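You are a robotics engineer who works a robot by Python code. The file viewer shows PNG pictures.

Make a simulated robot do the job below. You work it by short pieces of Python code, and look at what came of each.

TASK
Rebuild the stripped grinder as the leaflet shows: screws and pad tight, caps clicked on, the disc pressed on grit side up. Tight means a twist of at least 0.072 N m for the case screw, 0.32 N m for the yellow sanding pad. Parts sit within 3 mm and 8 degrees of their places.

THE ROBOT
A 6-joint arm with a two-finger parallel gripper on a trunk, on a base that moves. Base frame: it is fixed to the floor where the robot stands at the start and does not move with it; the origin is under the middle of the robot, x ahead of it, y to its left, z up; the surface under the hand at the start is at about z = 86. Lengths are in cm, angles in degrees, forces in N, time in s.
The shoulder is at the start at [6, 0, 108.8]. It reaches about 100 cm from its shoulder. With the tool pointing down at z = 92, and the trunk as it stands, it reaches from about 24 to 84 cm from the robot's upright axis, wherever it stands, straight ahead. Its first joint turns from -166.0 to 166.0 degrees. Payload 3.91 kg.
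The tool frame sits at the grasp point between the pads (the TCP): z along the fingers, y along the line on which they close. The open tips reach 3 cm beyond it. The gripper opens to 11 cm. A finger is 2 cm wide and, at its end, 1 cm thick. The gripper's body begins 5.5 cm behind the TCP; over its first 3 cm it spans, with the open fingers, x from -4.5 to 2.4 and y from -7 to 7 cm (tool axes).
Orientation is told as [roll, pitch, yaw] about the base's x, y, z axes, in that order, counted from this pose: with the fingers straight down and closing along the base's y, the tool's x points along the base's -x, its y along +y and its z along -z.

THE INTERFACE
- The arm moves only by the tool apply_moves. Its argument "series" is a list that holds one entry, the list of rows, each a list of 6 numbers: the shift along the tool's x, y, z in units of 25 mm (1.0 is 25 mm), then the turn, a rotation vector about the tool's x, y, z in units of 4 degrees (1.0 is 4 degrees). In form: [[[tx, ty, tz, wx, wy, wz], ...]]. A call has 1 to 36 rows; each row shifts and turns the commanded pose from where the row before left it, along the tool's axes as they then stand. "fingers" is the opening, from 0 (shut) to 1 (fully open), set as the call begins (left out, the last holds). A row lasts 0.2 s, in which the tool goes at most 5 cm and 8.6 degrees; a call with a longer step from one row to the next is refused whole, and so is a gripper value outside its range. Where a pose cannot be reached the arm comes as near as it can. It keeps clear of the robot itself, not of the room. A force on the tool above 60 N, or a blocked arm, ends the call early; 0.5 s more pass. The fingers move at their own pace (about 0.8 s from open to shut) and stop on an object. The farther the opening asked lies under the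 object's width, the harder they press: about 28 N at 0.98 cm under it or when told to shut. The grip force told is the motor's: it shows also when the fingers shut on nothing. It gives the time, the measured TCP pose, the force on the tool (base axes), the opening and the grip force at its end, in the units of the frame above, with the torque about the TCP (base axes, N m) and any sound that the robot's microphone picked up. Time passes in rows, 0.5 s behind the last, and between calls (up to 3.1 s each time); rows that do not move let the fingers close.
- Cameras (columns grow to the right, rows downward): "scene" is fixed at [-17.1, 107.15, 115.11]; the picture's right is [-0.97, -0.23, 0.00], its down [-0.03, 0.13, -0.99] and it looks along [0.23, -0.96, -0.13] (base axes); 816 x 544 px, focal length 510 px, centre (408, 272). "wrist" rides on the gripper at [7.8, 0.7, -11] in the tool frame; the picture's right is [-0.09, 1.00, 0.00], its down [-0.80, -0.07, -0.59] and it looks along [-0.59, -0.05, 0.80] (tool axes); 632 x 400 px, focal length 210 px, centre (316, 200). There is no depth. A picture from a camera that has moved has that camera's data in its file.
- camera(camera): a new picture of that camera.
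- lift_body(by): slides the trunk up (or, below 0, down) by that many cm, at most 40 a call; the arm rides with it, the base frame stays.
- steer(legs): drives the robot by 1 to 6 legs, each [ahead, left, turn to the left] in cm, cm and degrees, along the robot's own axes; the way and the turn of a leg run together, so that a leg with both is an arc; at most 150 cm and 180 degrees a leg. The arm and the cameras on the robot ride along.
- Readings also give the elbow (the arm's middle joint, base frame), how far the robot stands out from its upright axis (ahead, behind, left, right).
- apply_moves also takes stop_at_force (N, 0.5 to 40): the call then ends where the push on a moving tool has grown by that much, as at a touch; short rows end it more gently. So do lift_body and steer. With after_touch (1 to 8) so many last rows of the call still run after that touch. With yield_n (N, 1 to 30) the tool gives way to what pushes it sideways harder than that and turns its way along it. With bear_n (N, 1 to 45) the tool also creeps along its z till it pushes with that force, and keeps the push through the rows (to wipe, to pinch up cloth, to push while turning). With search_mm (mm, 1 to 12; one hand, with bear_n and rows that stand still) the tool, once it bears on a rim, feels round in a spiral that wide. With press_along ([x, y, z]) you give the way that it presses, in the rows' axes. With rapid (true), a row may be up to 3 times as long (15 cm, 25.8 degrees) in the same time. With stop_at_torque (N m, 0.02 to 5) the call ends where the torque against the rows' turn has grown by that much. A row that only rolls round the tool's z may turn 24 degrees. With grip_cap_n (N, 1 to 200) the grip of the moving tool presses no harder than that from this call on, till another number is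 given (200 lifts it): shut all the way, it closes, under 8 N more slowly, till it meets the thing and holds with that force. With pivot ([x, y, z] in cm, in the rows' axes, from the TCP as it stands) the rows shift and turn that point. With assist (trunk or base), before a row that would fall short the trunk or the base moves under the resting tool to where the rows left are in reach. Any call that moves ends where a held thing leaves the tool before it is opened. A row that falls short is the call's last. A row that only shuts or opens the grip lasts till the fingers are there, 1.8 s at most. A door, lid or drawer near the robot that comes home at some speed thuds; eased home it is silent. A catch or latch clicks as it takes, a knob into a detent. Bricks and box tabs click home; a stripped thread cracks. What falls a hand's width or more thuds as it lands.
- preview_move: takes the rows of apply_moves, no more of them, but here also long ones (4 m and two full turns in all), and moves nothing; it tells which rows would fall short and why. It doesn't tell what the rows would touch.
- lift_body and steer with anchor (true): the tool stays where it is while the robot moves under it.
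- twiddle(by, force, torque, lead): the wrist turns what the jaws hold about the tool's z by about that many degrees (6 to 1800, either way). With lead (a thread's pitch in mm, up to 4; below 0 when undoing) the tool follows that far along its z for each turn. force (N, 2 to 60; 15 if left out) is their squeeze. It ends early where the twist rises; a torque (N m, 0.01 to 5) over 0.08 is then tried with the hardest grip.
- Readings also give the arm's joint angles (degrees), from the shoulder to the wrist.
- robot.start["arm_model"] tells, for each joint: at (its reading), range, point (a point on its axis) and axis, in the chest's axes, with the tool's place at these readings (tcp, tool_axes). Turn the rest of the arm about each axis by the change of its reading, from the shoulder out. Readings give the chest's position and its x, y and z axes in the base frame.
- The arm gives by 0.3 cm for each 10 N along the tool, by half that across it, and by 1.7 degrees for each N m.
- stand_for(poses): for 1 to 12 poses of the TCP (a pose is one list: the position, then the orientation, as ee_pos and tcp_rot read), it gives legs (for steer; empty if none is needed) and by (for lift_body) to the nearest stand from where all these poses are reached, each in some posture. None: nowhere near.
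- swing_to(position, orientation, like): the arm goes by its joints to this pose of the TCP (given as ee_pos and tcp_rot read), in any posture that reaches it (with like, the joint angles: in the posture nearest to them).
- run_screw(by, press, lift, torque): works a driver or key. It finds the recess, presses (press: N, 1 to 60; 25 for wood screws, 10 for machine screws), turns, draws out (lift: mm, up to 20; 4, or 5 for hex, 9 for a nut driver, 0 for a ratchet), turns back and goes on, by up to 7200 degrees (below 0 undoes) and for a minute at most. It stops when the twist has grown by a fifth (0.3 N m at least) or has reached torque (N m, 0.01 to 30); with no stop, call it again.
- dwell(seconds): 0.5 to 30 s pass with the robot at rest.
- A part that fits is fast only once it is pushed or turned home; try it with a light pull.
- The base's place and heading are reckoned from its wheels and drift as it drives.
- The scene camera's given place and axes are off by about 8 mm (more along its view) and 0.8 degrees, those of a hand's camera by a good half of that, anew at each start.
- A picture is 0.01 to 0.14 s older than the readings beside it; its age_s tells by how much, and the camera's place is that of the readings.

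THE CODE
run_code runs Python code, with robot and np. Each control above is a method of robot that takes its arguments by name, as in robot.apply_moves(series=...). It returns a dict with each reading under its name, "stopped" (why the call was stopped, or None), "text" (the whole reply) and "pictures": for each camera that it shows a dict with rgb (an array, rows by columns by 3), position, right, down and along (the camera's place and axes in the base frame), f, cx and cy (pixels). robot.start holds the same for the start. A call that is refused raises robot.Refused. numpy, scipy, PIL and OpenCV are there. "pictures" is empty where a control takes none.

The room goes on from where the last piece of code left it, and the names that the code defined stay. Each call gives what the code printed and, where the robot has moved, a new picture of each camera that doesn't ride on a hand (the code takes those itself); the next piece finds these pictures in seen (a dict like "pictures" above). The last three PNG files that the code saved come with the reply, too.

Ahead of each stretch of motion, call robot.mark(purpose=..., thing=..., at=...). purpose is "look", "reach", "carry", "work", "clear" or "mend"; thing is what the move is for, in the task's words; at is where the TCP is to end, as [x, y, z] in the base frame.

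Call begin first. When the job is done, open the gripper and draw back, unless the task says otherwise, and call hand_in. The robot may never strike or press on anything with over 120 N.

Request:
begin()

```text
The code runs in /workdir/runs/start0.
t: 0.0
ee_pos: [45.85, 20.64, 114.72]
tcp_rot: [0.0, 0.0, -0.1]
wrist_force: [-1.2, -0.6, 0.3]
ft_torque: [-0.04, 0.01, 0.0]
opening: 11.0
grasp_force: 0.0
joint angles: [-35.8, 21.8, 0.0, 85.1, 0.0, 73.0, 35.8]
elbow: [15.17, 6.74, 150.57]
trunk travel left (down, up): [-50.3, 3.7]
robot x, y, heading: [-0.02, -0.1, -0.0]
stands out: [50.8, 28.0, 31.3, 28.0]
chest position: [-0.05, 0.14, 108.74]
chest axes: [[1.0, 0.0, -0.0006], [0.0, 1.0, -0.0007], [0.0006, 0.0007, 1.0]]
at 0 s; pictures: scene
```

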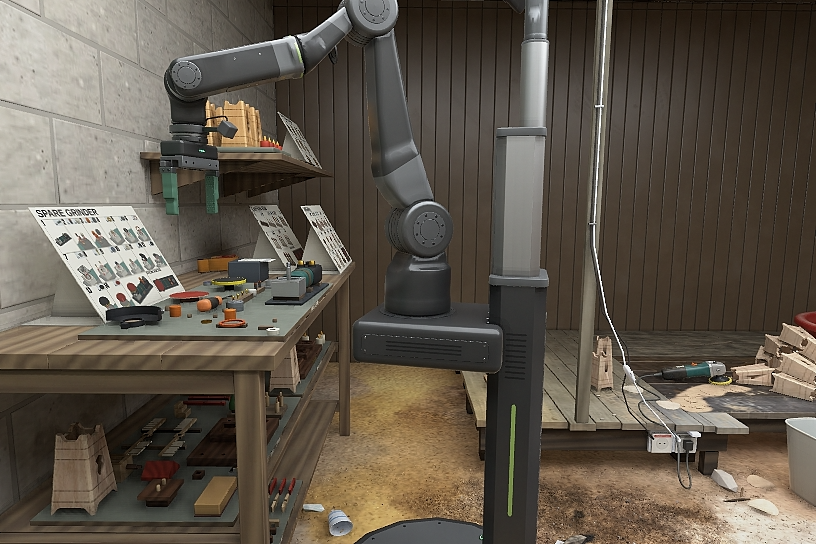

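```python
from PIL import Image
import json
print({k:v for k,v in robot.start.items() if k not in('pictures','text')})
r=robot.camera(camera='wrist')
p=r['pictures']['wrist']
print({k:v for k,v in p.items() if k!='rgb'})
Image.fromarray(p['rgb']).resize((1264,800),Image.LANCZOS).save('w0.png')
s=robot.start['pictures']['scene']
print({k:v for k,v in s.items() if k!='rgb'})
Image.fromarray(s['rgb']).crop((10,180,370,370)).resize((1440,760),Image.LANCZOS).save('s0.png')
```

```text
{'stopped': None, 't': 0.0, 'ee_pos': [45.85, 20.64, 114.72], 'tcp_rot': [0.0, 0.0, -0.1], 'wrist_force': [-1.2, -0.6, 0.3], 'ft_torque': [-0.04, 0.01, 0.0], 'opening': 11.0, 'grasp_force': 0.0, 'joint angles': [-35.8, 21.8, 0.0, 85.1, 0.0, 73.0, 35.8], 'elbow': [15.17, 6.74, 150.57], 'trunk travel left (down, up)': [-50.3, 3.7], 'robot x, y, heading': [-0.02, -0.1, -0.0], 'stands out': [50.8, 28.0, 31.3, 28.0], 'chest position': [-0.05, 0.14, 108.74], 'chest axes': [[1.0, 0.0, -0.0006], [0.0, 1.0, -0.0007], [0.0006, 0.0007, 1.0]], 'arm_model': {'at': [-35.77, 21.83, 0.0, 85.13, 0.0, 73.04, 35.77], 'range': [[-164.0, 164.0], [-84.0, 118.0], [0.0, 0.0], [2.0, 152.0], [-164.0, 164.0], [-115.0, 115.0], [-172.0, 172.0]], 'point': [[5.94, -0.06, -17.98], [5.93, -0.08, 0.02], [9.82, 2.72, 11.99], [15.11, 6.53, 41.8], [22.88, 12.12, 33.67], [45.69, 20.53, 26.55], [45.69, 20.54, 19.55]], 'axis': [[0.0006, 0.0007, -1.0], [-0.5845, 0.8114, 0.0002], [0.0, 0.0, 0.0], [-0.5845, 0.8114, 0.0002], [0.7763, 0.5593, -0.2908], [-0.5845, 0.8114, 0.0002], [0.0007, 0.0007, -1.0]], 'slides': [False, False, False, False, False, False, False], 'tcp': [45.7, 20.55, 6.05], 'tool_axes': [[-1.0, 0.0, -0.0007], [0.0, 1.0, 0.0007], [0.0007, 0.0007, -1.0]]}}
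{'position': array([ 37.86,  21.36, 125.72]), 'right': array([ 8.88e-02,  9.96e-01, -3.00e-04]), 'down': array([ 0.8008, -0.0712,  0.5947]), 'along': array([ 0.5923, -0.053 , -0.804 ]), 'f': 210.5, 'cx': 316.0, 'cy': 200.0, 'age_s': 0.02}
{'position': array([-17.1 , 107.15, 115.11]), 'right': array([-0.9727, -0.2322,  0.    ]), 'down': array([-0.0301,  0.1262, -0.9915]), 'along': array([ 0.2302, -0.9644, -0.1298]), 'f': 510.3, 'cx': 408.0, 'cy': 272.0, 'age_s': 0.094}
at 0 s; pictures: w0.png, s0.png
```

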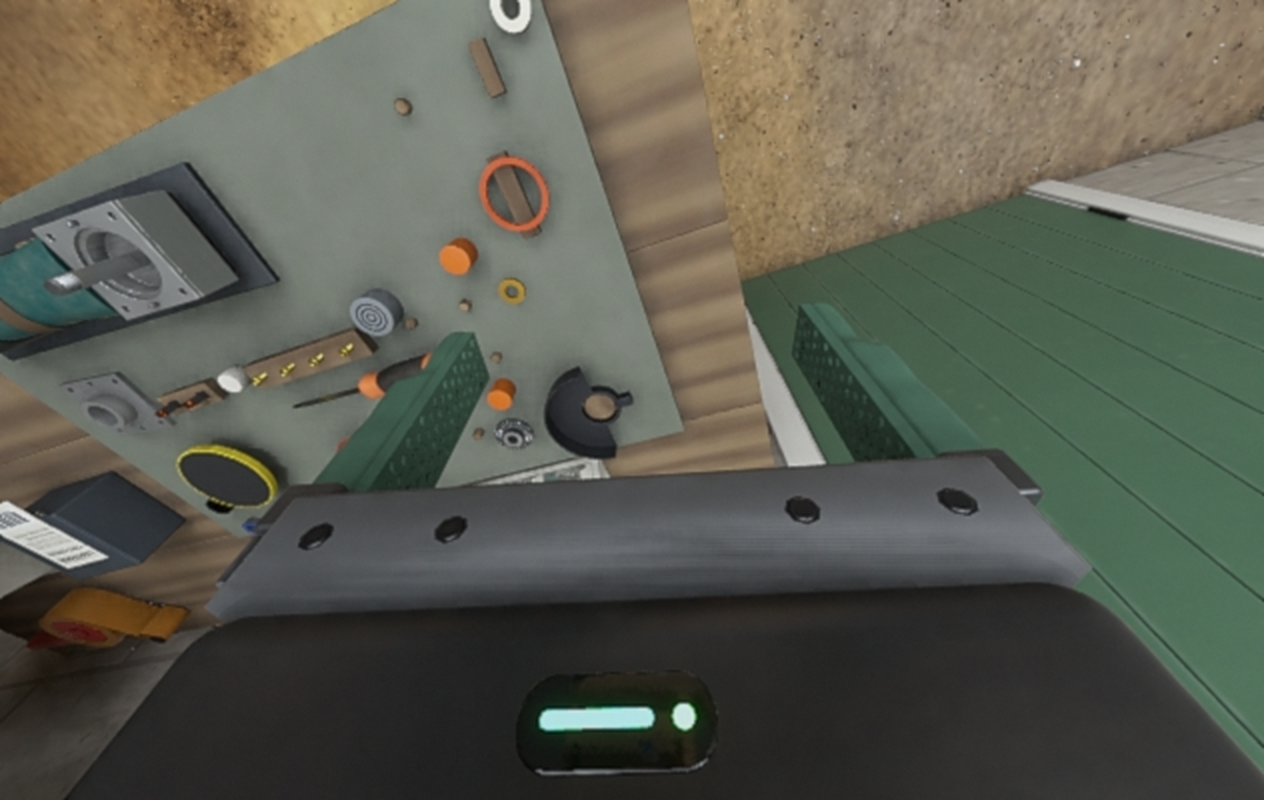

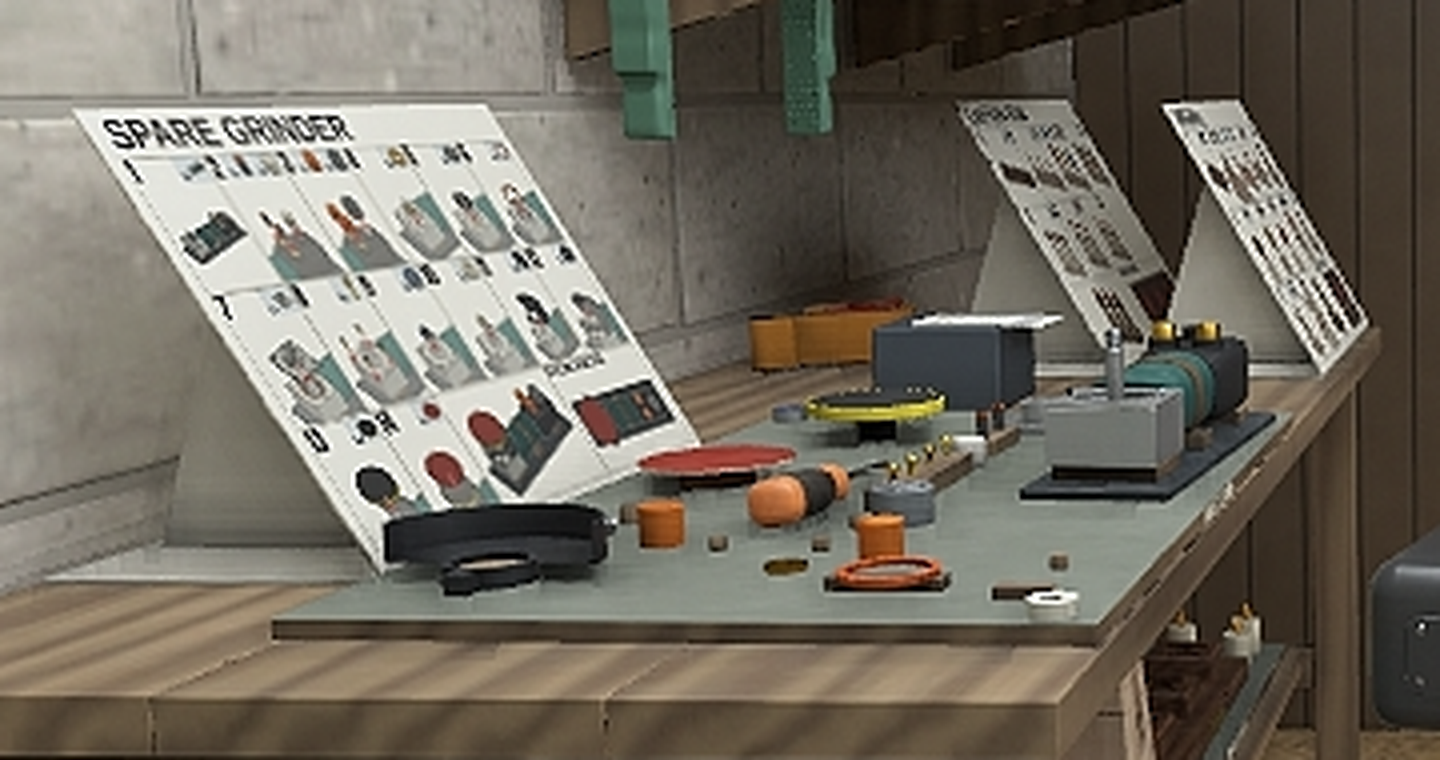

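```python
import cv2, pickle
from scipy.spatial.transform import Rotation as Rot
np.set_printoptions(precision=2,suppress=True,linewidth=160)
def ray(p,u,v):
    d=np.array(p['along'])+np.array(p['right'])*(u-p['cx'])/p['f']+np.array(p['down'])*(v-p['cy'])/p['f']
    return np.array(p['position'],float),d/np.linalg.norm(d)
def hit(p,u,v,z):
    o,d=ray(p,u,v); return o+d*(z-o[2])/d[2]
def proj(p,X):
    d=np.array(X,float)-p['position']; w=d@p['along']
    return np.stack([p['cx']+p['f']*(d@p['right'])/w,p['cy']+p['f']*(d@p['down'])/w],-1)
def tri(*obs):
    A=np.zeros((3,3));b=np.zeros(3)
    for p,u,v in obs:
        o,d=ray(p,u,v);M=np.eye(3)-np.outer(d,d);A+=M;b+=M@o
    X=np.linalg.solve(A,b)
    return X,[np.round(proj(p,X)-[u,v],1) for p,u,v in obs]
def ortho(p,x0,x1,y0,y1,z,s=20,name=None,grid=5):
    # top view: up=+x, left=+y
    W=int((y1-y0)*s);H=int((x1-x0)*s)
    yy=y1-(np.arange(W)+.5)/s; xx=x1-(np.arange(H)+.5)/s
    P=np.stack([np.repeat(xx[:,None],W,1),np.repeat(yy[None],H,0),np.full((H,W),z)],-1)
    uv=proj(p,P).astype(np.float32)
    im=cv2.remap(p['rgb'],uv[...,0]-0.5,uv[...,1]-0.5,cv2.INTER_CUBIC)
    if grid:
        for x in np.arange(np.ceil(x0/grid)*grid,x1,grid):
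            r=int((x1-x)*s); cv2.line(im,(0,r),(12,r),(255,255,0),1); cv2.putText(im,f'{x:g}',(14,r+4),0,0.45,(255,255,0),1)
            for y in np.arange(np.ceil(y0/grid)*grid,y1,grid):
                c=int((y1-y)*s); cv2.drawMarker(im,(c,r),(255,255,0),0,5,1)
        for y in np.arange(np.ceil(y0/grid)*grid,y1,grid):
            c=int((y1-y)*s); cv2.putText(im,f'{y:g}',(c-10,14),0,0.45,(255,255,0),1)
    if name: Image.fromarray(im).save(name)
    return im
W0=p; S0=s
ortho(W0,20,80,-45,45,86,s=15,name='o0.png')
for n,(u,v) in dict(tl=(75,108),tr=(487,104),bl=(381,575),br=(703,447)).items():
    print(n,hit(S0,10+u/4,180+v/4,85.3),ray(S0,10+u/4,180+v/4)[1])
for n,(u,v) in dict(matcorner=(272,622),matc2=(1098,626),matc3=(1290,413)).items():
    print(n,hit(S0,10+u/4,180+v/4,86))
print(hit(W0,682/2,430/2,86))
```

```text
tl [ 8117.81 -6760.87    85.3 ] [ 0.76 -0.65 -0.  ]
tr [ 14484.28 -16193.1      85.3 ] [ 0.66 -0.75 -0.  ]
bl [86.98  1.83 85.3 ] [ 0.69 -0.7  -0.2 ]
br [ 98.59 -45.01  85.3 ] [ 0.6  -0.79 -0.15]
matcorner [81.26 15.34 86.  ]
matc2 [35.59  5.34 86.  ]
matc3 [ 54.58 -70.83  86.  ]
[72.27 24.5  86.  ]
at 0 s; pictures: o0.png
```

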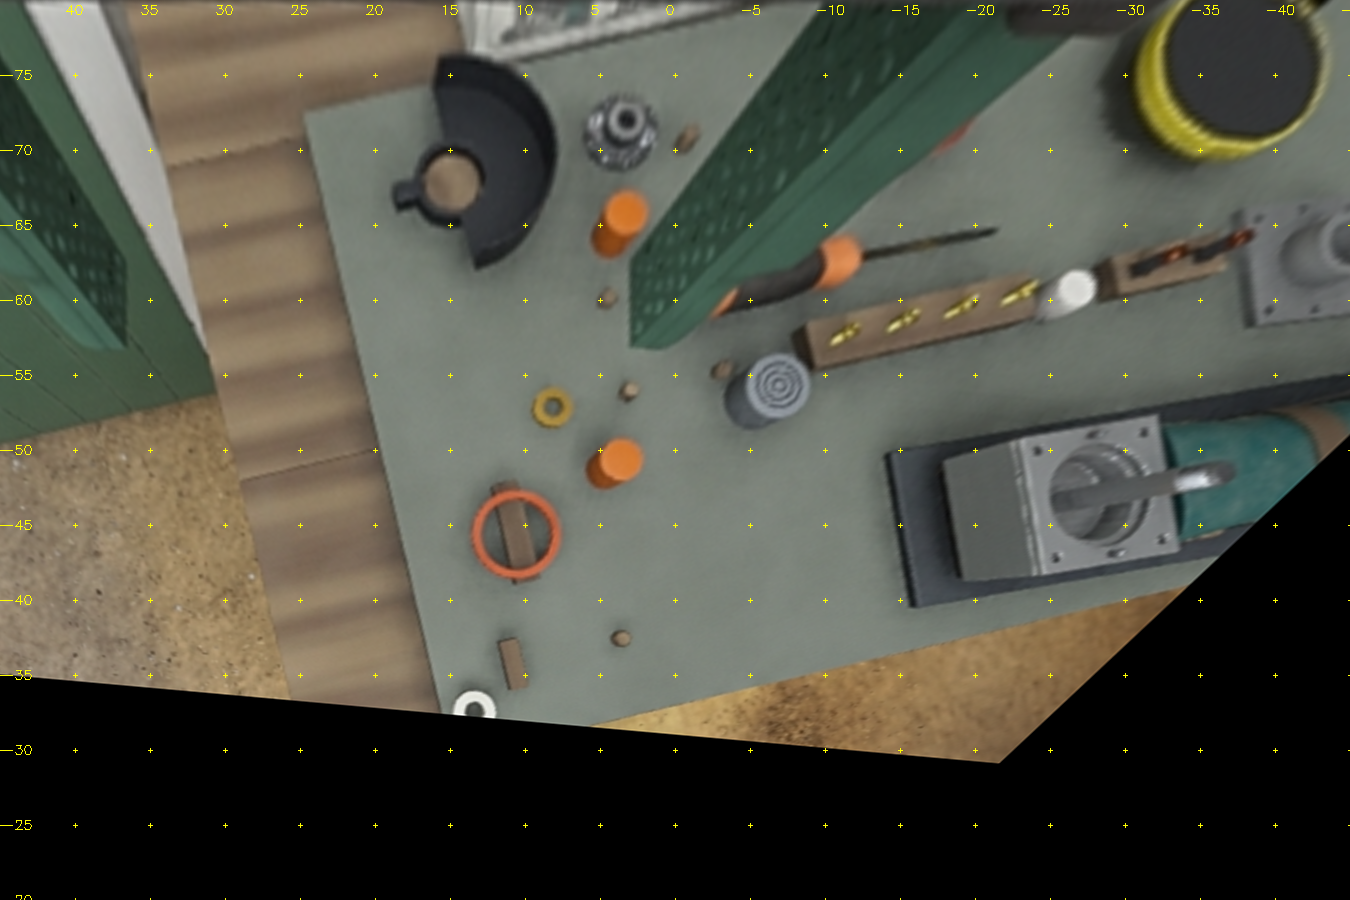

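```python
def sc(u,v): return (S0,10+u/4,180+v/4)
def w0(u,v): return (W0,u/2,v/2)
print(tri(sc(272,622),w0(682,430)))
print(tri(sc(1052,598),w0(511,10)))
print(tri(sc(881,519),w0(456,258)))
print(tri(sc(661,505),w0(500,397)))
print(tri(sc(786,566),w0(512,291)))
print(tri(sc(1114,330),w0(52,287)))
print(tri(sc(876,398),w0(226,478)))
Image.fromarray(S0['rgb']).crop((20,200,200,330)).resize((1440,1040),Image.BICUBIC).save('s0.png')
```

```text
(array([70.63, 24.61, 88.68]), [array([2.9, 1.5]), array([1.4, 2.1])])
(array([33.36, 14.22, 89.91]), [array([ 0.7, -0.2]), array([0.9, 1.3])])
(array([47.78,  6.48, 91.76]), [array([ 1.5, -0.1]), array([1.7, 1.6])])
(array([61.95,  6.25, 91.71]), [array([2.6, 0.6]), array([2. , 2.2])])
(array([51.81,  9.51, 89.47]), [array([1.8, 0.1]), array([1.6, 1.7])])
(array([ 44.68, -15.92, 100.13]), [array([ 0.2, -0.1]), array([0.9, 0.3])])
(array([ 68.89, -26.4 ,  93.28]), [array([ 1.6, -0.1]), array([2.3, 1.1])])
at 0 s; pictures: s0.png
```

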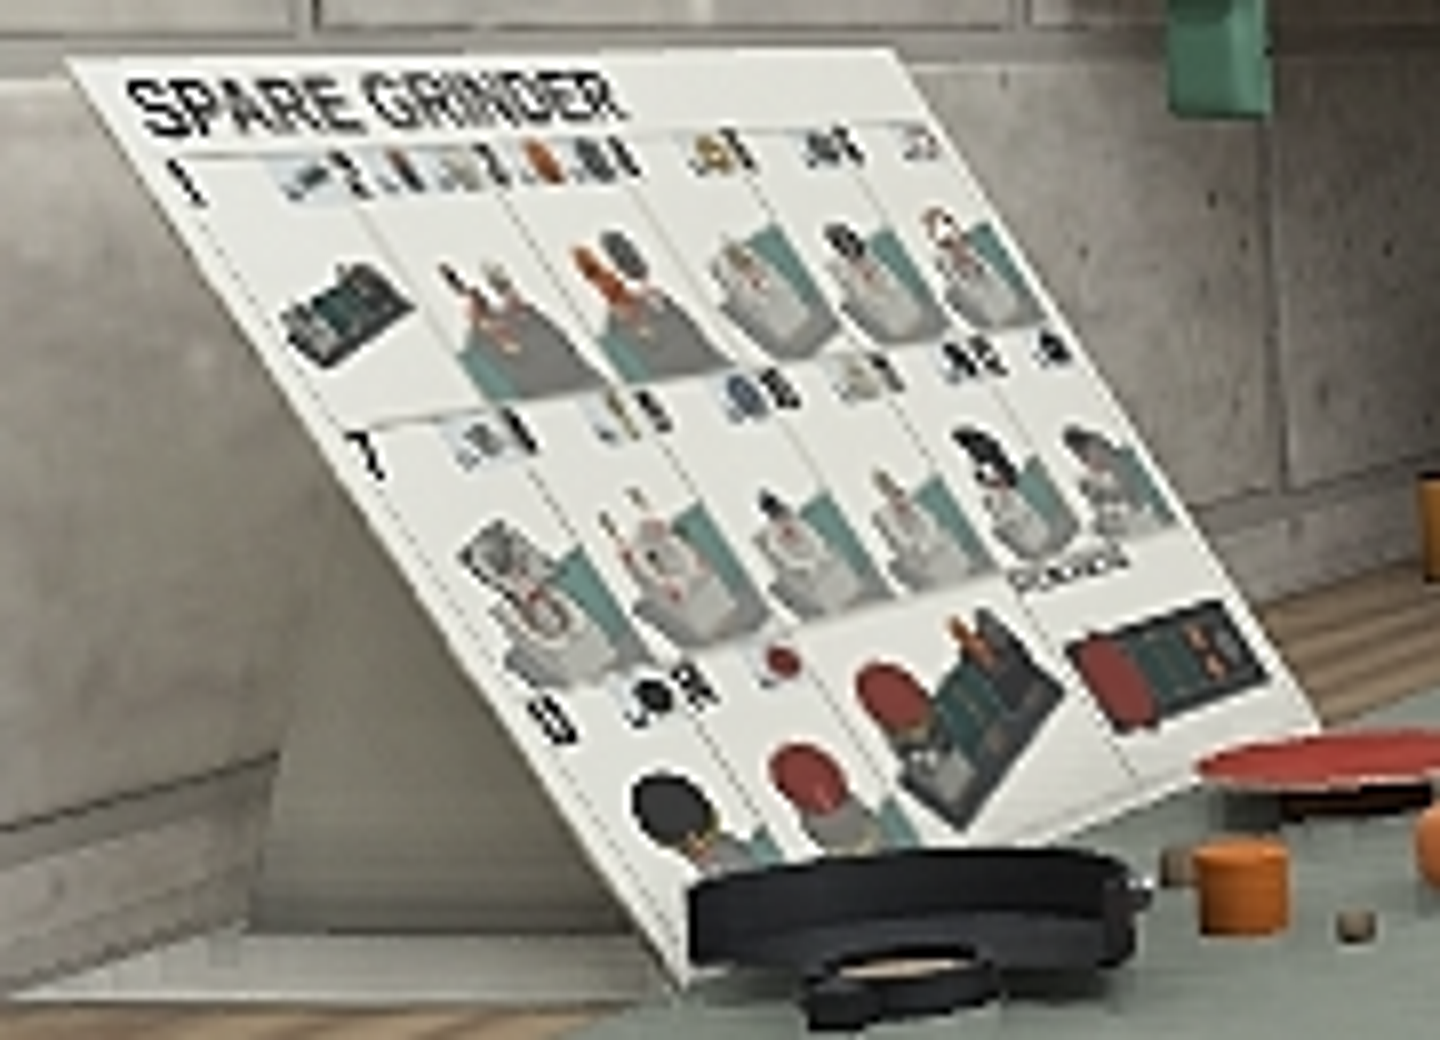

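```python
R0=np.diag([-1.,1,-1])
def Rm(rpy): return Rot.from_euler('xyz',rpy,degrees=True).as_matrix()@R0
def rpy(R): return Rot.from_matrix(R@R0.T).as_euler('xyz',degrees=True)
class St: pass
st=St(); st.last=robot.start; st.p=np.array(robot.start['ee_pos'],float); st.R=Rm(robot.start['tcp_rot']); st.pics=[]
def sync(r=None):
    r=r or st.last; st.p=np.array(r['ee_pos'],float); st.R=Rm(r['tcp_rot'])
def brief(r):
    ks=['t','ee_pos','tcp_rot','wrist_force','ft_torque','opening','grasp_force','stopped']
    print(' | '.join(f'{k}={r.get(k)}' for k in ks))
    for l in r['text'].split('\n'):
        if not l.startswith(('t:','ee_pos','tcp_rot','wrist_force','ft_torque','opening','grasp_force','elbow','trunk travel','robot x','stands out','chest')): print('   ',l)
def rows_for(poses,p=None,R=None):
    p=st.p if p is None else p; R=st.R if R is None else R
    rows=[]
    for q,Q in poses:
        rows.append(list(R.T@(q-p)/2.5)+list(np.degrees(Rot.from_matrix(R.T@Q).as_rotvec())/4))
        p,R=q,Q
    return [[float(x) for x in r] for r in rows]
def plan(wps,v=3.5,w=7.0,blend=3.0,ease=True):
    # wps: list of (pos, R or rpy or None); corners are rounded; returns poses row by row
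    P=[st.p.copy()];Q=[st.R.copy()]
    for q,o in wps:
        P.append(np.array(q,float)); Q.append(Q[-1] if o is None else (np.array(o) if np.ndim(o)==2 else Rm(o)))
    cost=[max(np.linalg.norm(P[i+1]-P[i])/v,np.degrees(Rot.from_matrix(Q[i].T@Q[i+1]).magnitude())/w,1e-6) for i in range(len(wps))]
    S=np.r_[0,np.cumsum(cost)]
    def lin(s):
        i=int(min(max(np.searchsorted(S,s,side='right')-1,0),len(wps)-1)); a=(s-S[i])/cost[i]
        return P[i]+a*(P[i+1]-P[i]), Q[i]@Rot.from_rotvec(a*Rot.from_matrix(Q[i].T@Q[i+1]).as_rotvec()).as_matrix()
    def at(s):
        q,O=lin(s)
        for i in range(1,len(wps)):
            L0=np.linalg.norm(P[i]-P[i-1]);L1=np.linalg.norm(P[i+1]-P[i])
            a0=min(0.45,blend/max(L0,1e-6))*cost[i-1];a1=min(0.45,blend/max(L1,1e-6))*cost[i]
            if blend>0 and S[i]-a0<s<S[i]+a1:
                t=(s-S[i]+a0)/(2*a0) if s<S[i] else .5+(s-S[i])/(2*a1)
                q=(1-t)**2*lin(S[i]-a0)[0]+2*t*(1-t)*P[i]+t*t*lin(S[i]+a1)[0]
        return q,O
    T=S[-1]
    if ease and T>1:
        n=int(np.ceil(T))+2; wts=np.ones(n); wts[0]=wts[-1]=.35; 
        if n>4: wts[1]=wts[-2]=.75
        while T/wts.sum()>1.0: wts=np.insert(wts,len(wts)//2,1.)
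    else: wts=np.ones(max(1,int(np.ceil(T-1e-9))))
    ss=np.cumsum(wts)/wts.sum()*T
    out=[at(s) for s in ss]; out[-1]=(P[-1],Q[-1]); return out
def run(poses,quiet=False,**kw):
    for i in range(0,len(poses),36):
        ch=poses[i:i+36]
        r=robot.apply_moves(series=[rows_for(ch)],**kw); st.last=r
        if r['stopped'] or any(k in kw for k in('bear_n','yield_n')):
            sync(r)
            if r['stopped']: break
        else: st.p,st.R=ch[-1][0].copy(),ch[-1][1].copy()
    if not quiet: brief(r); print('    cmd',st.p,rpy(st.R))
    return r
def go(wps,v=3.5,w=7.0,blend=3.0,ease=True,hold=0,**kw):
    ps=plan(wps,v,w,blend,ease); ps+= [ps[-1]]*hold
    return run(ps,**kw)
def prev(wps):
    ps=plan(wps,v=8,w=15,ease=False); print(robot.preview_move(series=[rows_for(ps)])['text'])
def snap(name=None,k=2,flip=False):
    p=robot.camera(camera='wrist')['pictures']['wrist']; p['ee']=np.array(st.last['ee_pos']); p['rot']=np.array(st.last['tcp_rot']); st.pics.append(p)
    if name:
        im=Image.fromarray(p['rgb']).resize((632*k,400*k),Image.BICUBIC)
        (im.rotate(180) if flip else im).save(name)
    print('pic',len(st.pics)-1); return p
W0['ee']=st.p.copy();W0['rot']=np.array(robot.start['tcp_rot']);st.pics.append(W0)
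# leaflet plane
ex=np.array([np.cos(np.radians(12.2)),np.sin(np.radians(12.2)),0]); ey=np.array([-ex[1],ex[0],0])
print(tri(sc(381,575),w0(606,480)))
for n,(u,v) in dict(shelf_wall=(140,153),shelf_front=(280,153),shelf_far=(335,175),sign2=(250,206),sign3=(302,206)).items():
    o,d=ray(S0,u,v); print(n,[o+d*t for t in(150,175,200,225)])
```

```text
(array([75.68, 14.28, 89.25]), [array([-4. , -2.1]), array([-1.9, -3.2])])
shelf_wall [array([ 80.2 ,  -6.25, 128.3 ]), array([ 96.41, -25.15, 130.5 ]), array([112.63, -44.05, 132.7 ]), array([128.84, -62.95, 134.9 ])]
shelf_front [array([ 51.19, -25.63, 129.5 ]), array([ 62.57, -47.75, 131.9 ]), array([ 73.95, -69.88, 134.3 ]), array([ 85.34, -92.01, 136.7 ])]
shelf_far [array([ 37.64, -32.24, 123.67]), array([ 46.76, -55.48, 125.1 ]), array([ 55.88, -78.71, 126.53]), array([  65.  , -101.94,  127.95])]
sign2 [array([ 59.02, -22.1 , 114.89]), array([ 71.71, -43.64, 114.85]), array([ 84.4 , -65.18, 114.81]), array([ 97.08, -86.72, 114.78])]
sign3 [array([ 46.45, -28.72, 114.88]), array([ 57.04, -51.37, 114.84]), array([ 67.63, -74.01, 114.81]), array([ 78.23, -96.66, 114.77])]
at 0 s; pictures: none, as the robot has not moved
```

```python
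robot.mark(purpose='look',thing='leaflet',at=[73,-8,116])
go([([52,-6,114],[0,-6,12])])
snap('a.png',flip=True)
go([([73,-8,116],[0,-44,12])])
snap('b.png',flip=True)
```

```text
t=3.2 | ee_pos=[51.98, -6.0, 114.06] | tcp_rot=[0.1, -5.9, 11.9] | wrist_force=[0.3, 0.1, -0.3] | ft_torque=[0.0, 0.0, -0.01] | opening=11.0 | grasp_force=0.0 | stopped=None
    joint angles: [0.0, 21.5, 0.0, 86.5, 1.5, 66.2, -12.5]
    joints allow a turn about the tool's z of: [180.0, -160.0]
    cmd [ 52.  -6. 114.] [-0. -6. 12.]
pic 1
t=5.4 | ee_pos=[73.03, -8.02, 116.15] | tcp_rot=[0.4, -43.8, 11.9] | wrist_force=[0.0, -0.2, 0.0] | ft_torque=[0.01, 0.01, 0.0] | opening=11.0 | grasp_force=0.1 | stopped=None
    joint angles: [5.3, 35.1, 0.0, 68.9, 21.3, 35.4, -30.2]
    joints allow a turn about the tool's z of: [200.0, -140.0]
    cmd [ 73.  -8. 116.] [ -0. -44.  12.]
pic 2
at 5 s; pictures: scene, a.png, b.png
```

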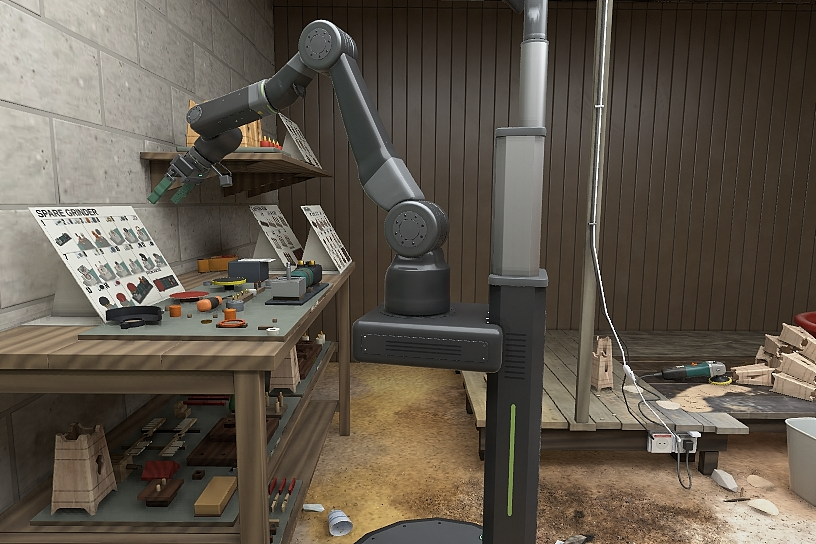

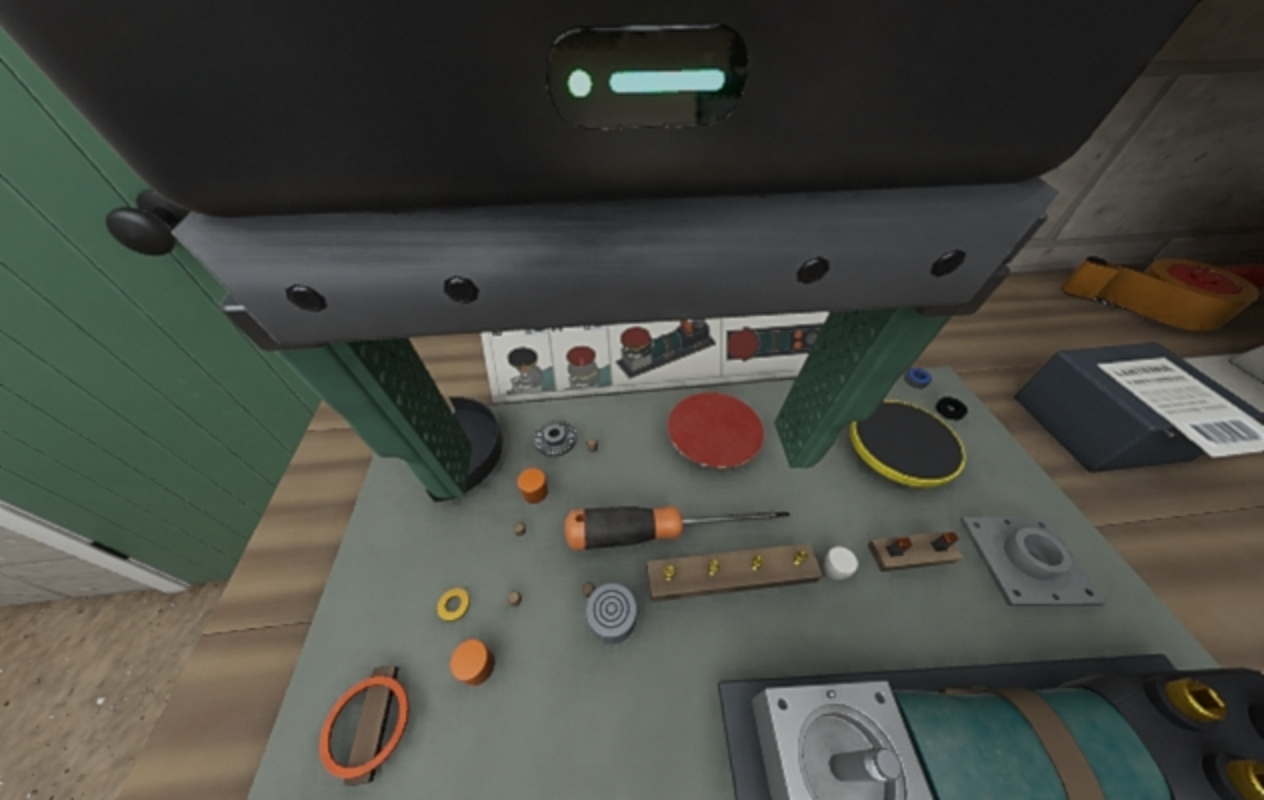

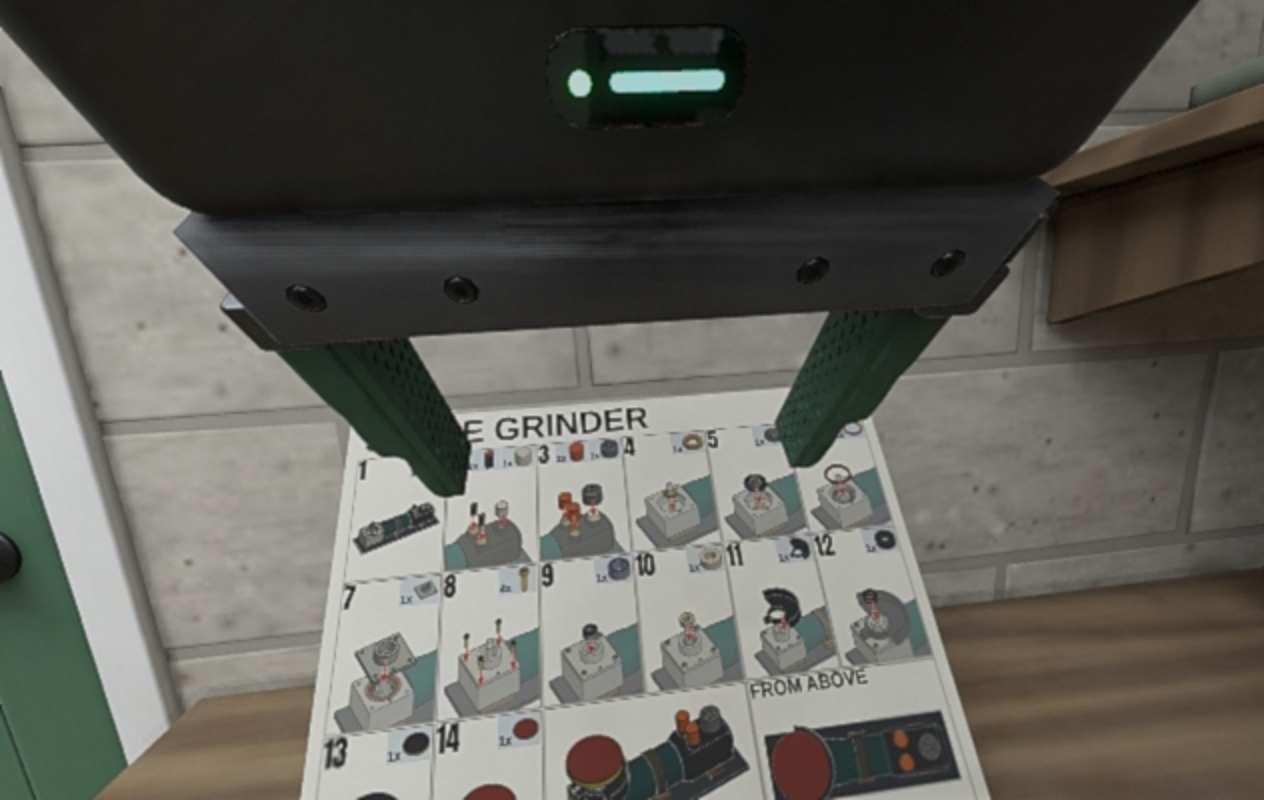

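```python
def fl(i,u,v,k=2): return (st.pics[i],632-u/k,400-v/k)
def sc8(u,v): return (S0,20+u/8,200+v/8)
print('bl',tri(fl(1,494,403),w0(606,480)))
print('bl',tri(fl(1,494,403),sc8(683,992)))
print('7 corner',tri(fl(2,340,582),sc8(360,430)))
print('1 corner',tri(fl(2,356,457),sc8(165,152)))
print('13 disc',tri(fl(1,523,357),sc8(672,810)))
print('final disc',tri(fl(2,594,757),fl(1,636,338)), tri(fl(2,594,757),sc8(893,695)))
print('above disc',tri(fl(2,801,763),fl(1,743,344)), tri(fl(2,801,763),sc8(1115,683)))
print('ring6',tri(fl(2,837,474),sc8(940,225)))
print('icon14',tri(fl(2,526,729),sc8(783,661)))
```

```text
bl (array([76.03, 14.18, 87.71]), [array([1. , 7.1]), array([-1.7, -6.7])])
bl (array([74.51, 13.6 , 88.07]), [array([1.2, 3.3]), array([3.1, 2.4])])
7 corner (array([ 83.  ,  14.73, 103.64]), [array([0.7, 6.4]), array([2.2, 3.4])])
1 corner (array([ 87.51,  16.08, 111.18]), [array([1.1, 6. ]), array([1.5, 4.2])])
13 disc (array([77.95, 10.14, 92.49]), [array([1.1, 3.1]), array([2.5, 2.3])])
final disc (array([80.59, -2.94, 93.28]), [array([0.4, 0.3]), array([-0.2, -0.2])]) (array([81.26, -2.54, 93.74]), [array([2.6, 9.2]), array([3.3, 2.2])])
above disc (array([ 82.5 , -15.34,  91.93]), [array([-0., -0.]), array([-0., -0.])]) (array([ 83.16, -14.92,  92.32]), [array([4.9, 8.4]), array([3.1, 1.4])])
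ring6 (array([ 93.76, -20.05, 107.42]), [array([3.6, 7.5]), array([2.7, 3.6])])
icon14 (array([81.35,  1.7 , 95.35]), [array([2. , 9.6]), array([3.6, 2.7])])
at 5 s; pictures: none, as the robot has not moved
```

```python
CAM=np.array([7.8,0.7,-11.])
a=np.radians(31); nL=-np.cos(a)*ex+np.array([0,0,np.sin(a)]); uL=np.sin(a)*ex+np.array([0,0,np.cos(a)])
L0=np.array([80.6,-2.9,93.3])
def Lpt(z,side): return L0+uL*(z-L0[2])/uL[2]+ey*side
def rect(p,name,z0=87,z1=115,s0=-22,s1=22,s=32):
    hh=(z1-z0)/uL[2]; H=int(hh*s);W=int((s1-s0)*s)
    P=Lpt(z1,s1)-uL*((np.arange(H)+.5)/s)[:,None,None]-ey*((np.arange(W)+.5)/s)[None,:,None]
    uv=proj(p,P).astype(np.float32)
    im=cv2.remap(p['rgb'],uv[...,0]-.5,uv[...,1]-.5,cv2.INTER_LANCZOS4); Image.fromarray(im).save(name)
RA=Rm([0,-47,12.2])
pA=Lpt(106,-1)+18.5*nL-RA@CAM; pB=Lpt(95.3,-1)+18.5*nL-RA@CAM
print(pA,pB)
robot.mark(purpose='look',thing='leaflet',at=list(pA))
go([(pA,RA)],v=3)
A=snap(); rect(A,'a.png',z0=98,z1=114,s=36,s0=-21,s1=20)
robot.mark(purpose='look',thing='leaflet',at=list(pB))
go([(pB,RA)],v=3)
B=snap(); rect(B,'b.png',z0=88,z1=104,s=36,s0=-21,s1=20)
```

```text
[ 85.98  -3.48 113.73] [ 79.7   -4.83 103.03]
t=7.3 | ee_pos=[85.99, -3.55, 113.82] | tcp_rot=[0.1, -47.1, 12.0] | wrist_force=[0.4, 0.4, 0.7] | ft_torque=[-0.01, 0.0, 0.02] | opening=11.0 | grasp_force=0.1 | stopped=None
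    joint angles: [0.3, 51.2, 0.0, 46.8, 15.6, 36.6, -21.1]
    joints allow a turn about the tool's z of: [190.0, -150.0]
    cmd [ 85.98  -3.48 113.73] [ -0.  -47.   12.2]
pic 3
t=9.0 | ee_pos=[79.52, -4.83, 103.09] | tcp_rot=[0.2, -47.3, 12.0] | wrist_force=[0.3, 0.9, -0.5] | ft_torque=[0.0, 0.0, 0.0] | opening=11.0 | grasp_force=0.1 | stopped=None
    joint angles: [2.3, 50.5, 0.0, 64.7, 30.7, 21.3, -38.8]
    joints allow a turn about the tool's z of: [210.0, -130.0]
    cmd [ 79.7   -4.83 103.03] [ -0.  -47.   12.2]
pic 4
at 9 s; pictures: scene, a.png, b.png
```

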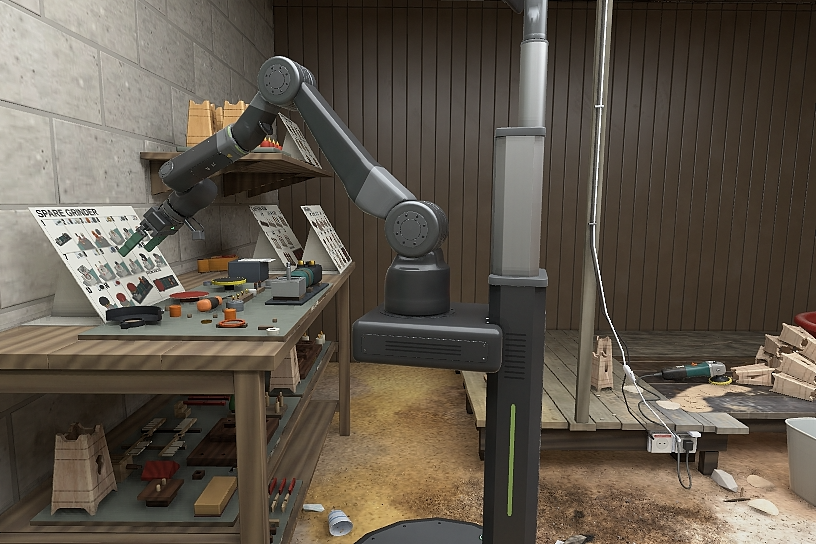

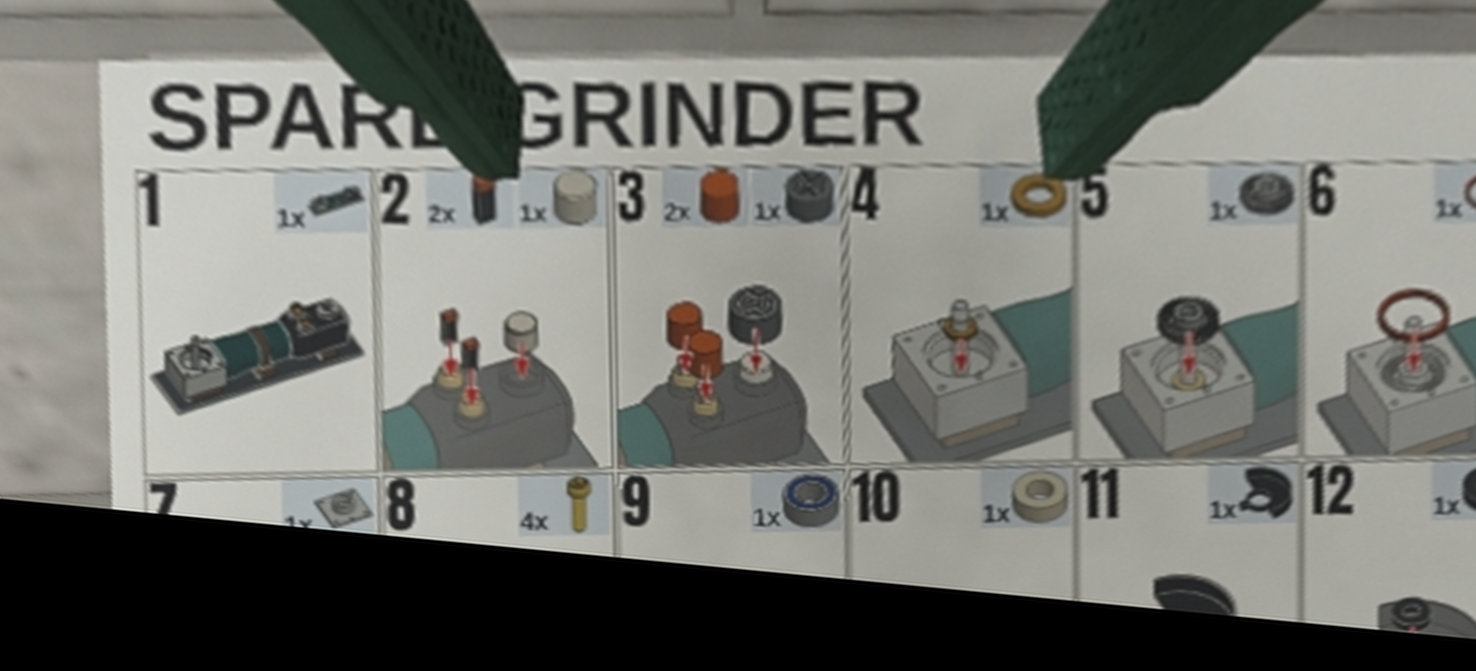

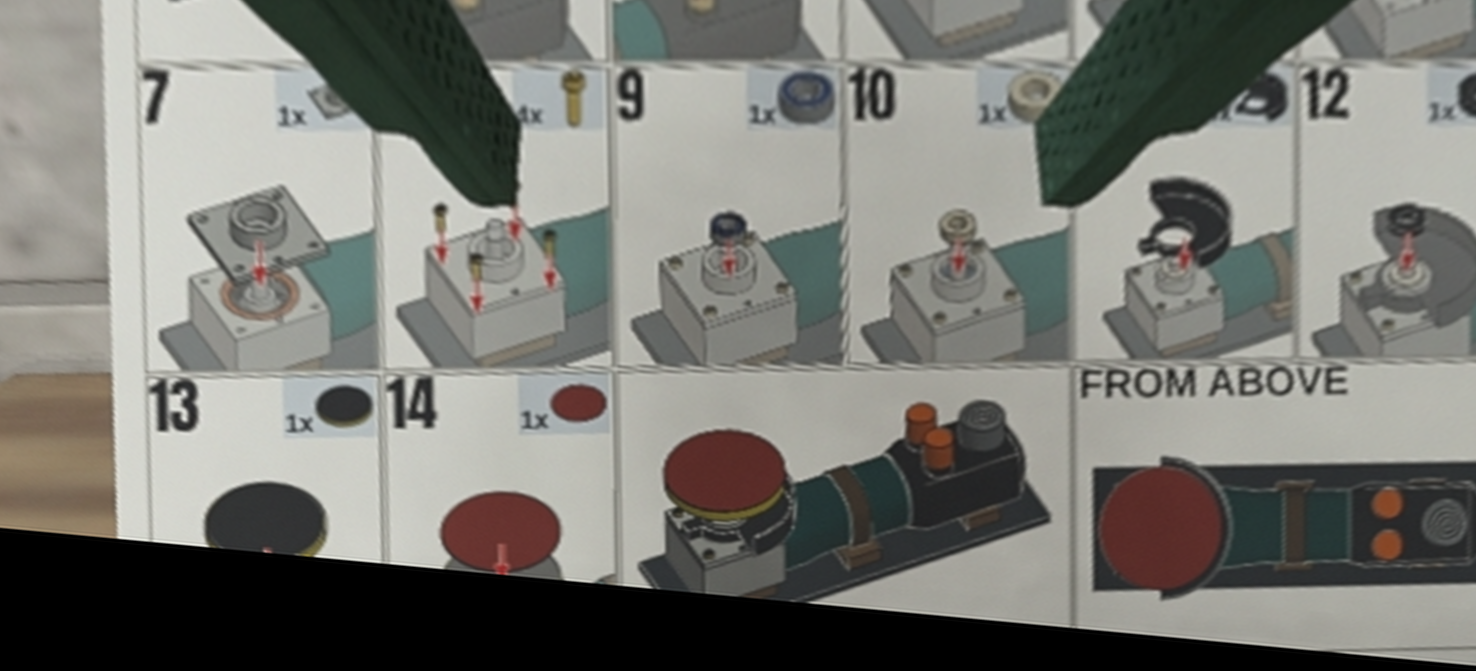

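```python
rect(A,'a.png',z0=102.5,z1=111.5,s=56,s0=-26,s1=3)
rect(B,'b.png',z0=88,z1=103,s=50,s0=-26,s1=1)
rect(A,'c.png',z0=102.5,z1=111.5,s=80,s0=-4,s1=17)
```

```text
at 9 s; pictures: a.png, b.png, c.png
```

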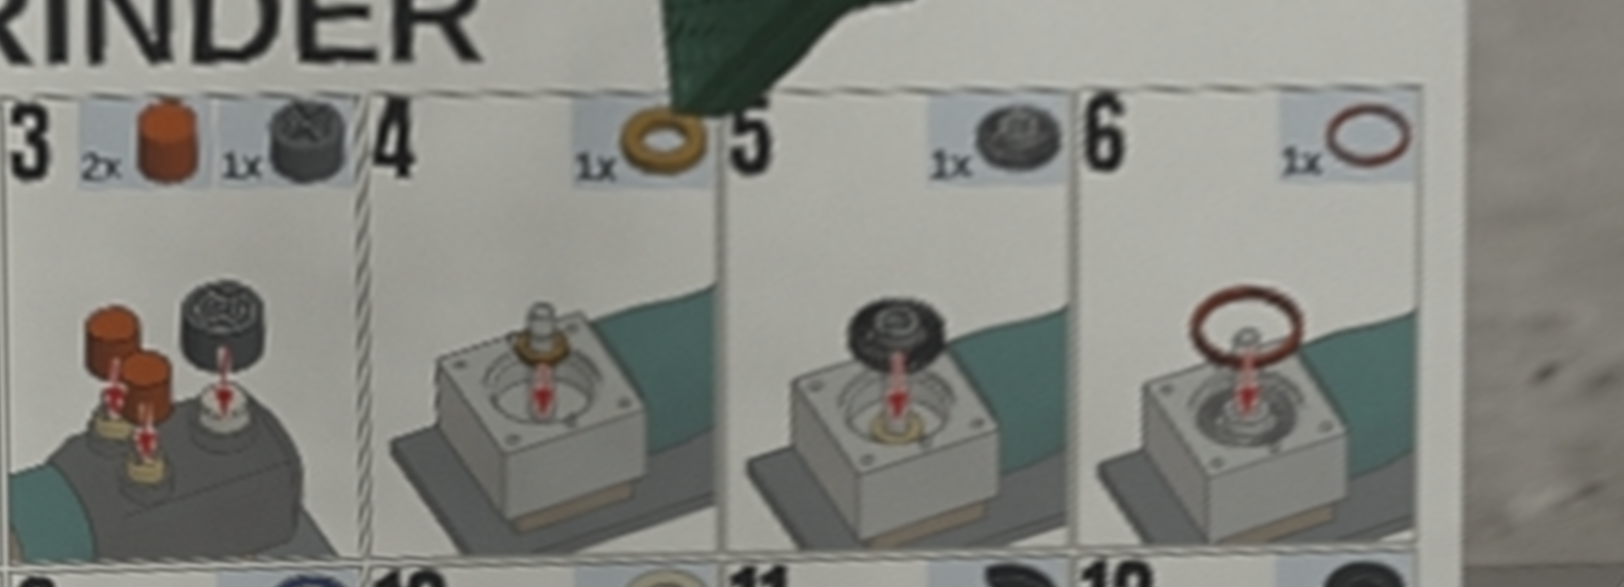

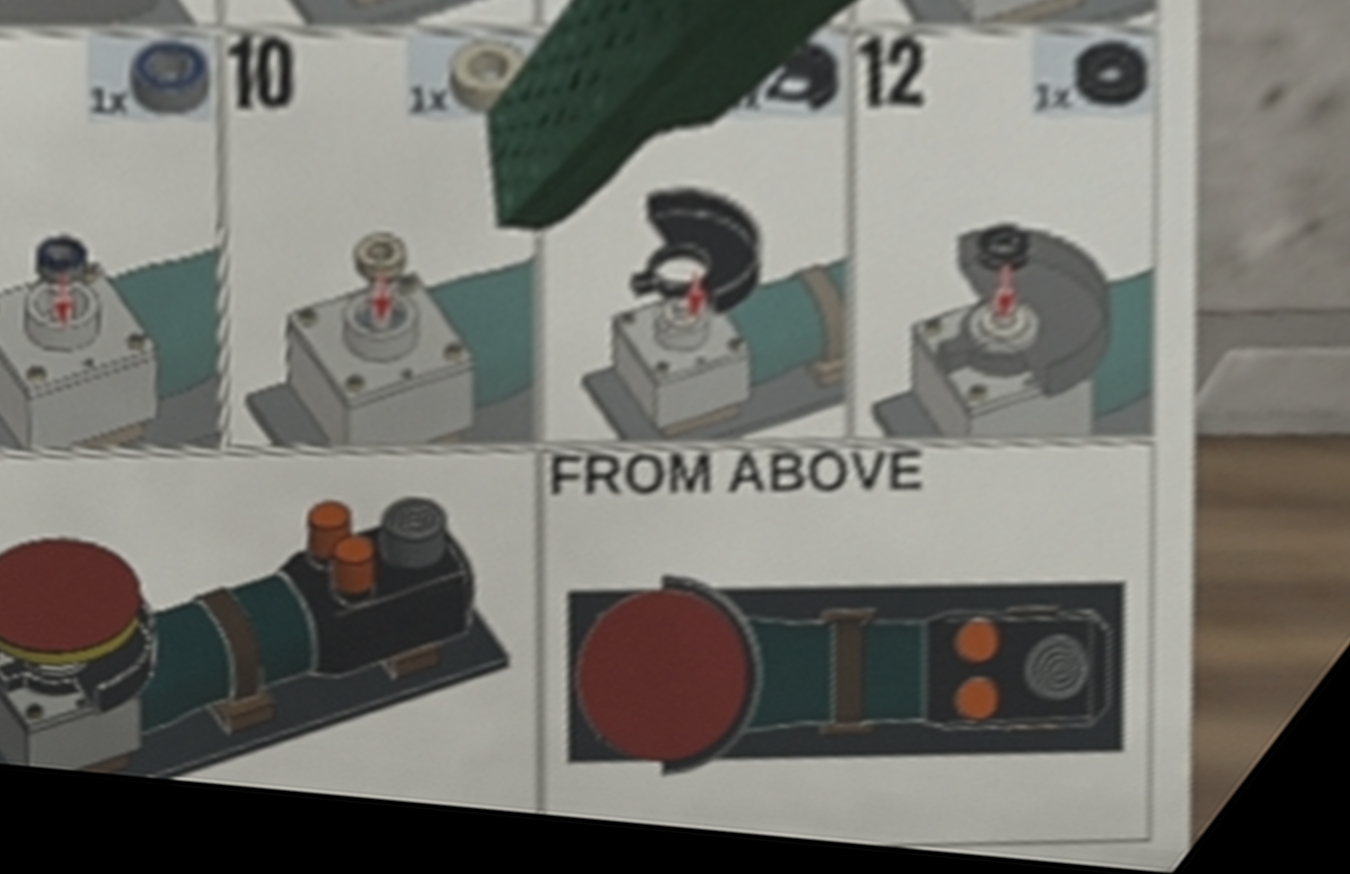

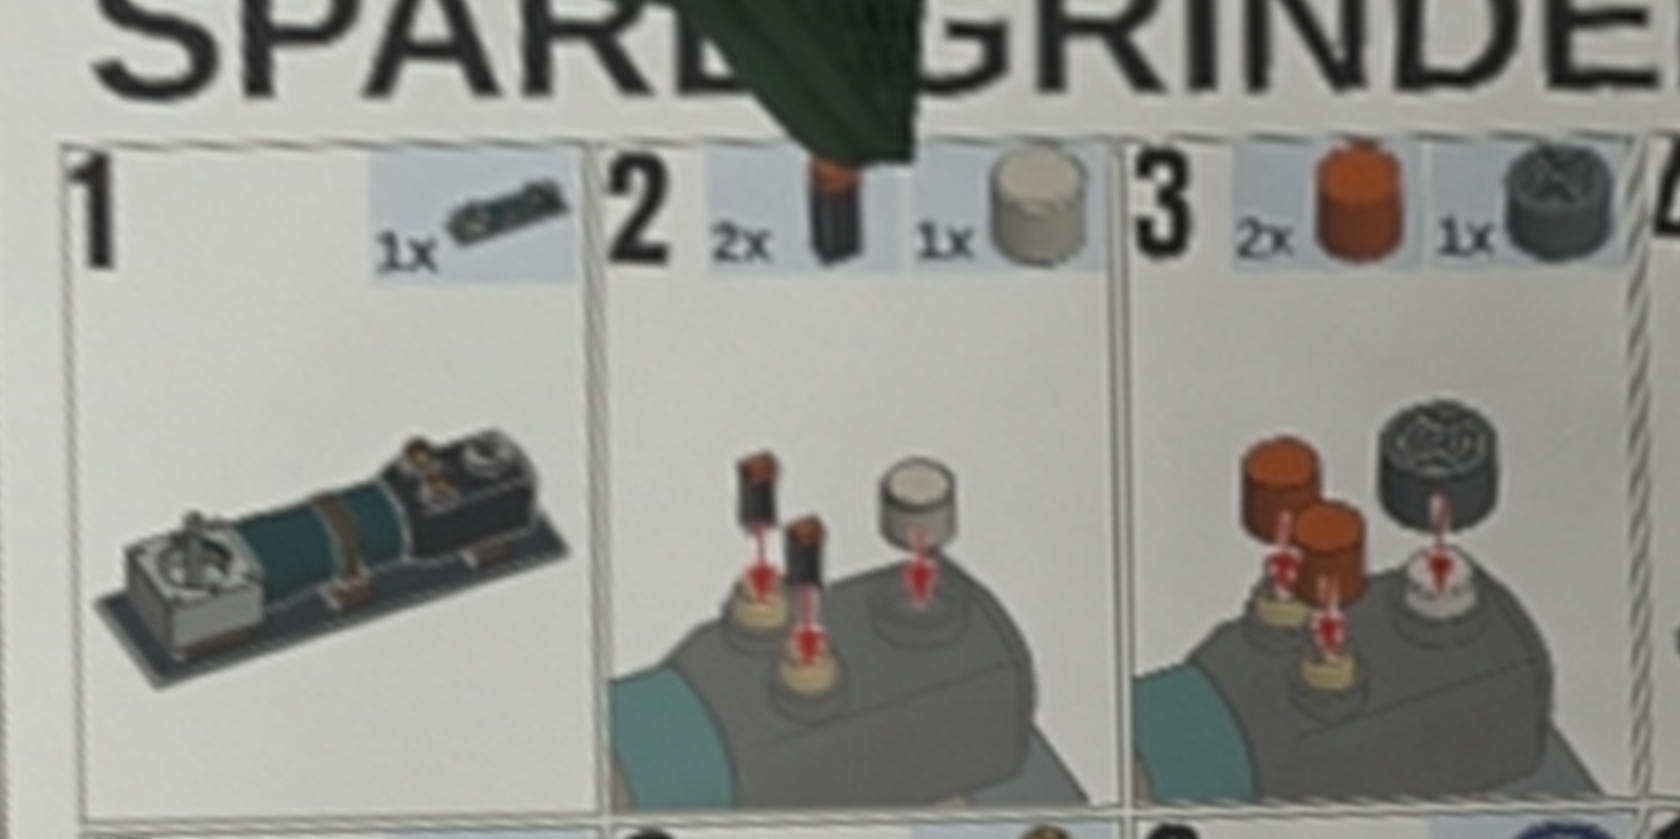

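```python
np.set_printoptions(precision=3,suppress=True,linewidth=160)
for p in st.pics:
    R=Rm(p['rot']); print(R.T@(p['position']-p['ee']),R.T@p['right'],R.T@p['down'],R.T@p['along'])
r=robot.camera(camera='wrist'); print(r.keys()); print(r['text'])
ortho(st.pics[1],38,85,-52,18,87.5,s=21,name='a.png')
im=st.pics[2]['rgb']; Image.fromarray(im).crop((200,140,440,260)).resize((1440,720),Image.BICUBIC).save('b.png')
```

```text
[  7.991   0.706 -11.   ] [-0.087  0.996  0.   ] [-0.801 -0.07  -0.595] [-0.592 -0.052  0.804]
[  8.009   0.568 -11.051] [-0.089  0.996 -0.001] [-0.8   -0.072 -0.596] [-0.593 -0.052  0.803]
[  7.813   0.749 -10.896] [-0.087  0.996  0.   ] [-0.8   -0.069 -0.596] [-0.594 -0.052  0.803]
[  7.981   0.719 -10.997] [-0.088  0.996 -0.001] [-0.801 -0.071 -0.594] [-0.592 -0.051  0.804]
[  7.799   0.656 -10.957] [-0.087  0.996 -0.001] [-0.802 -0.07  -0.593] [-0.591 -0.051  0.805]
dict_keys(['stopped', 'text', 'taken', 'pictures'])
taken
at 9 s; pictures: a.png, b.png
```

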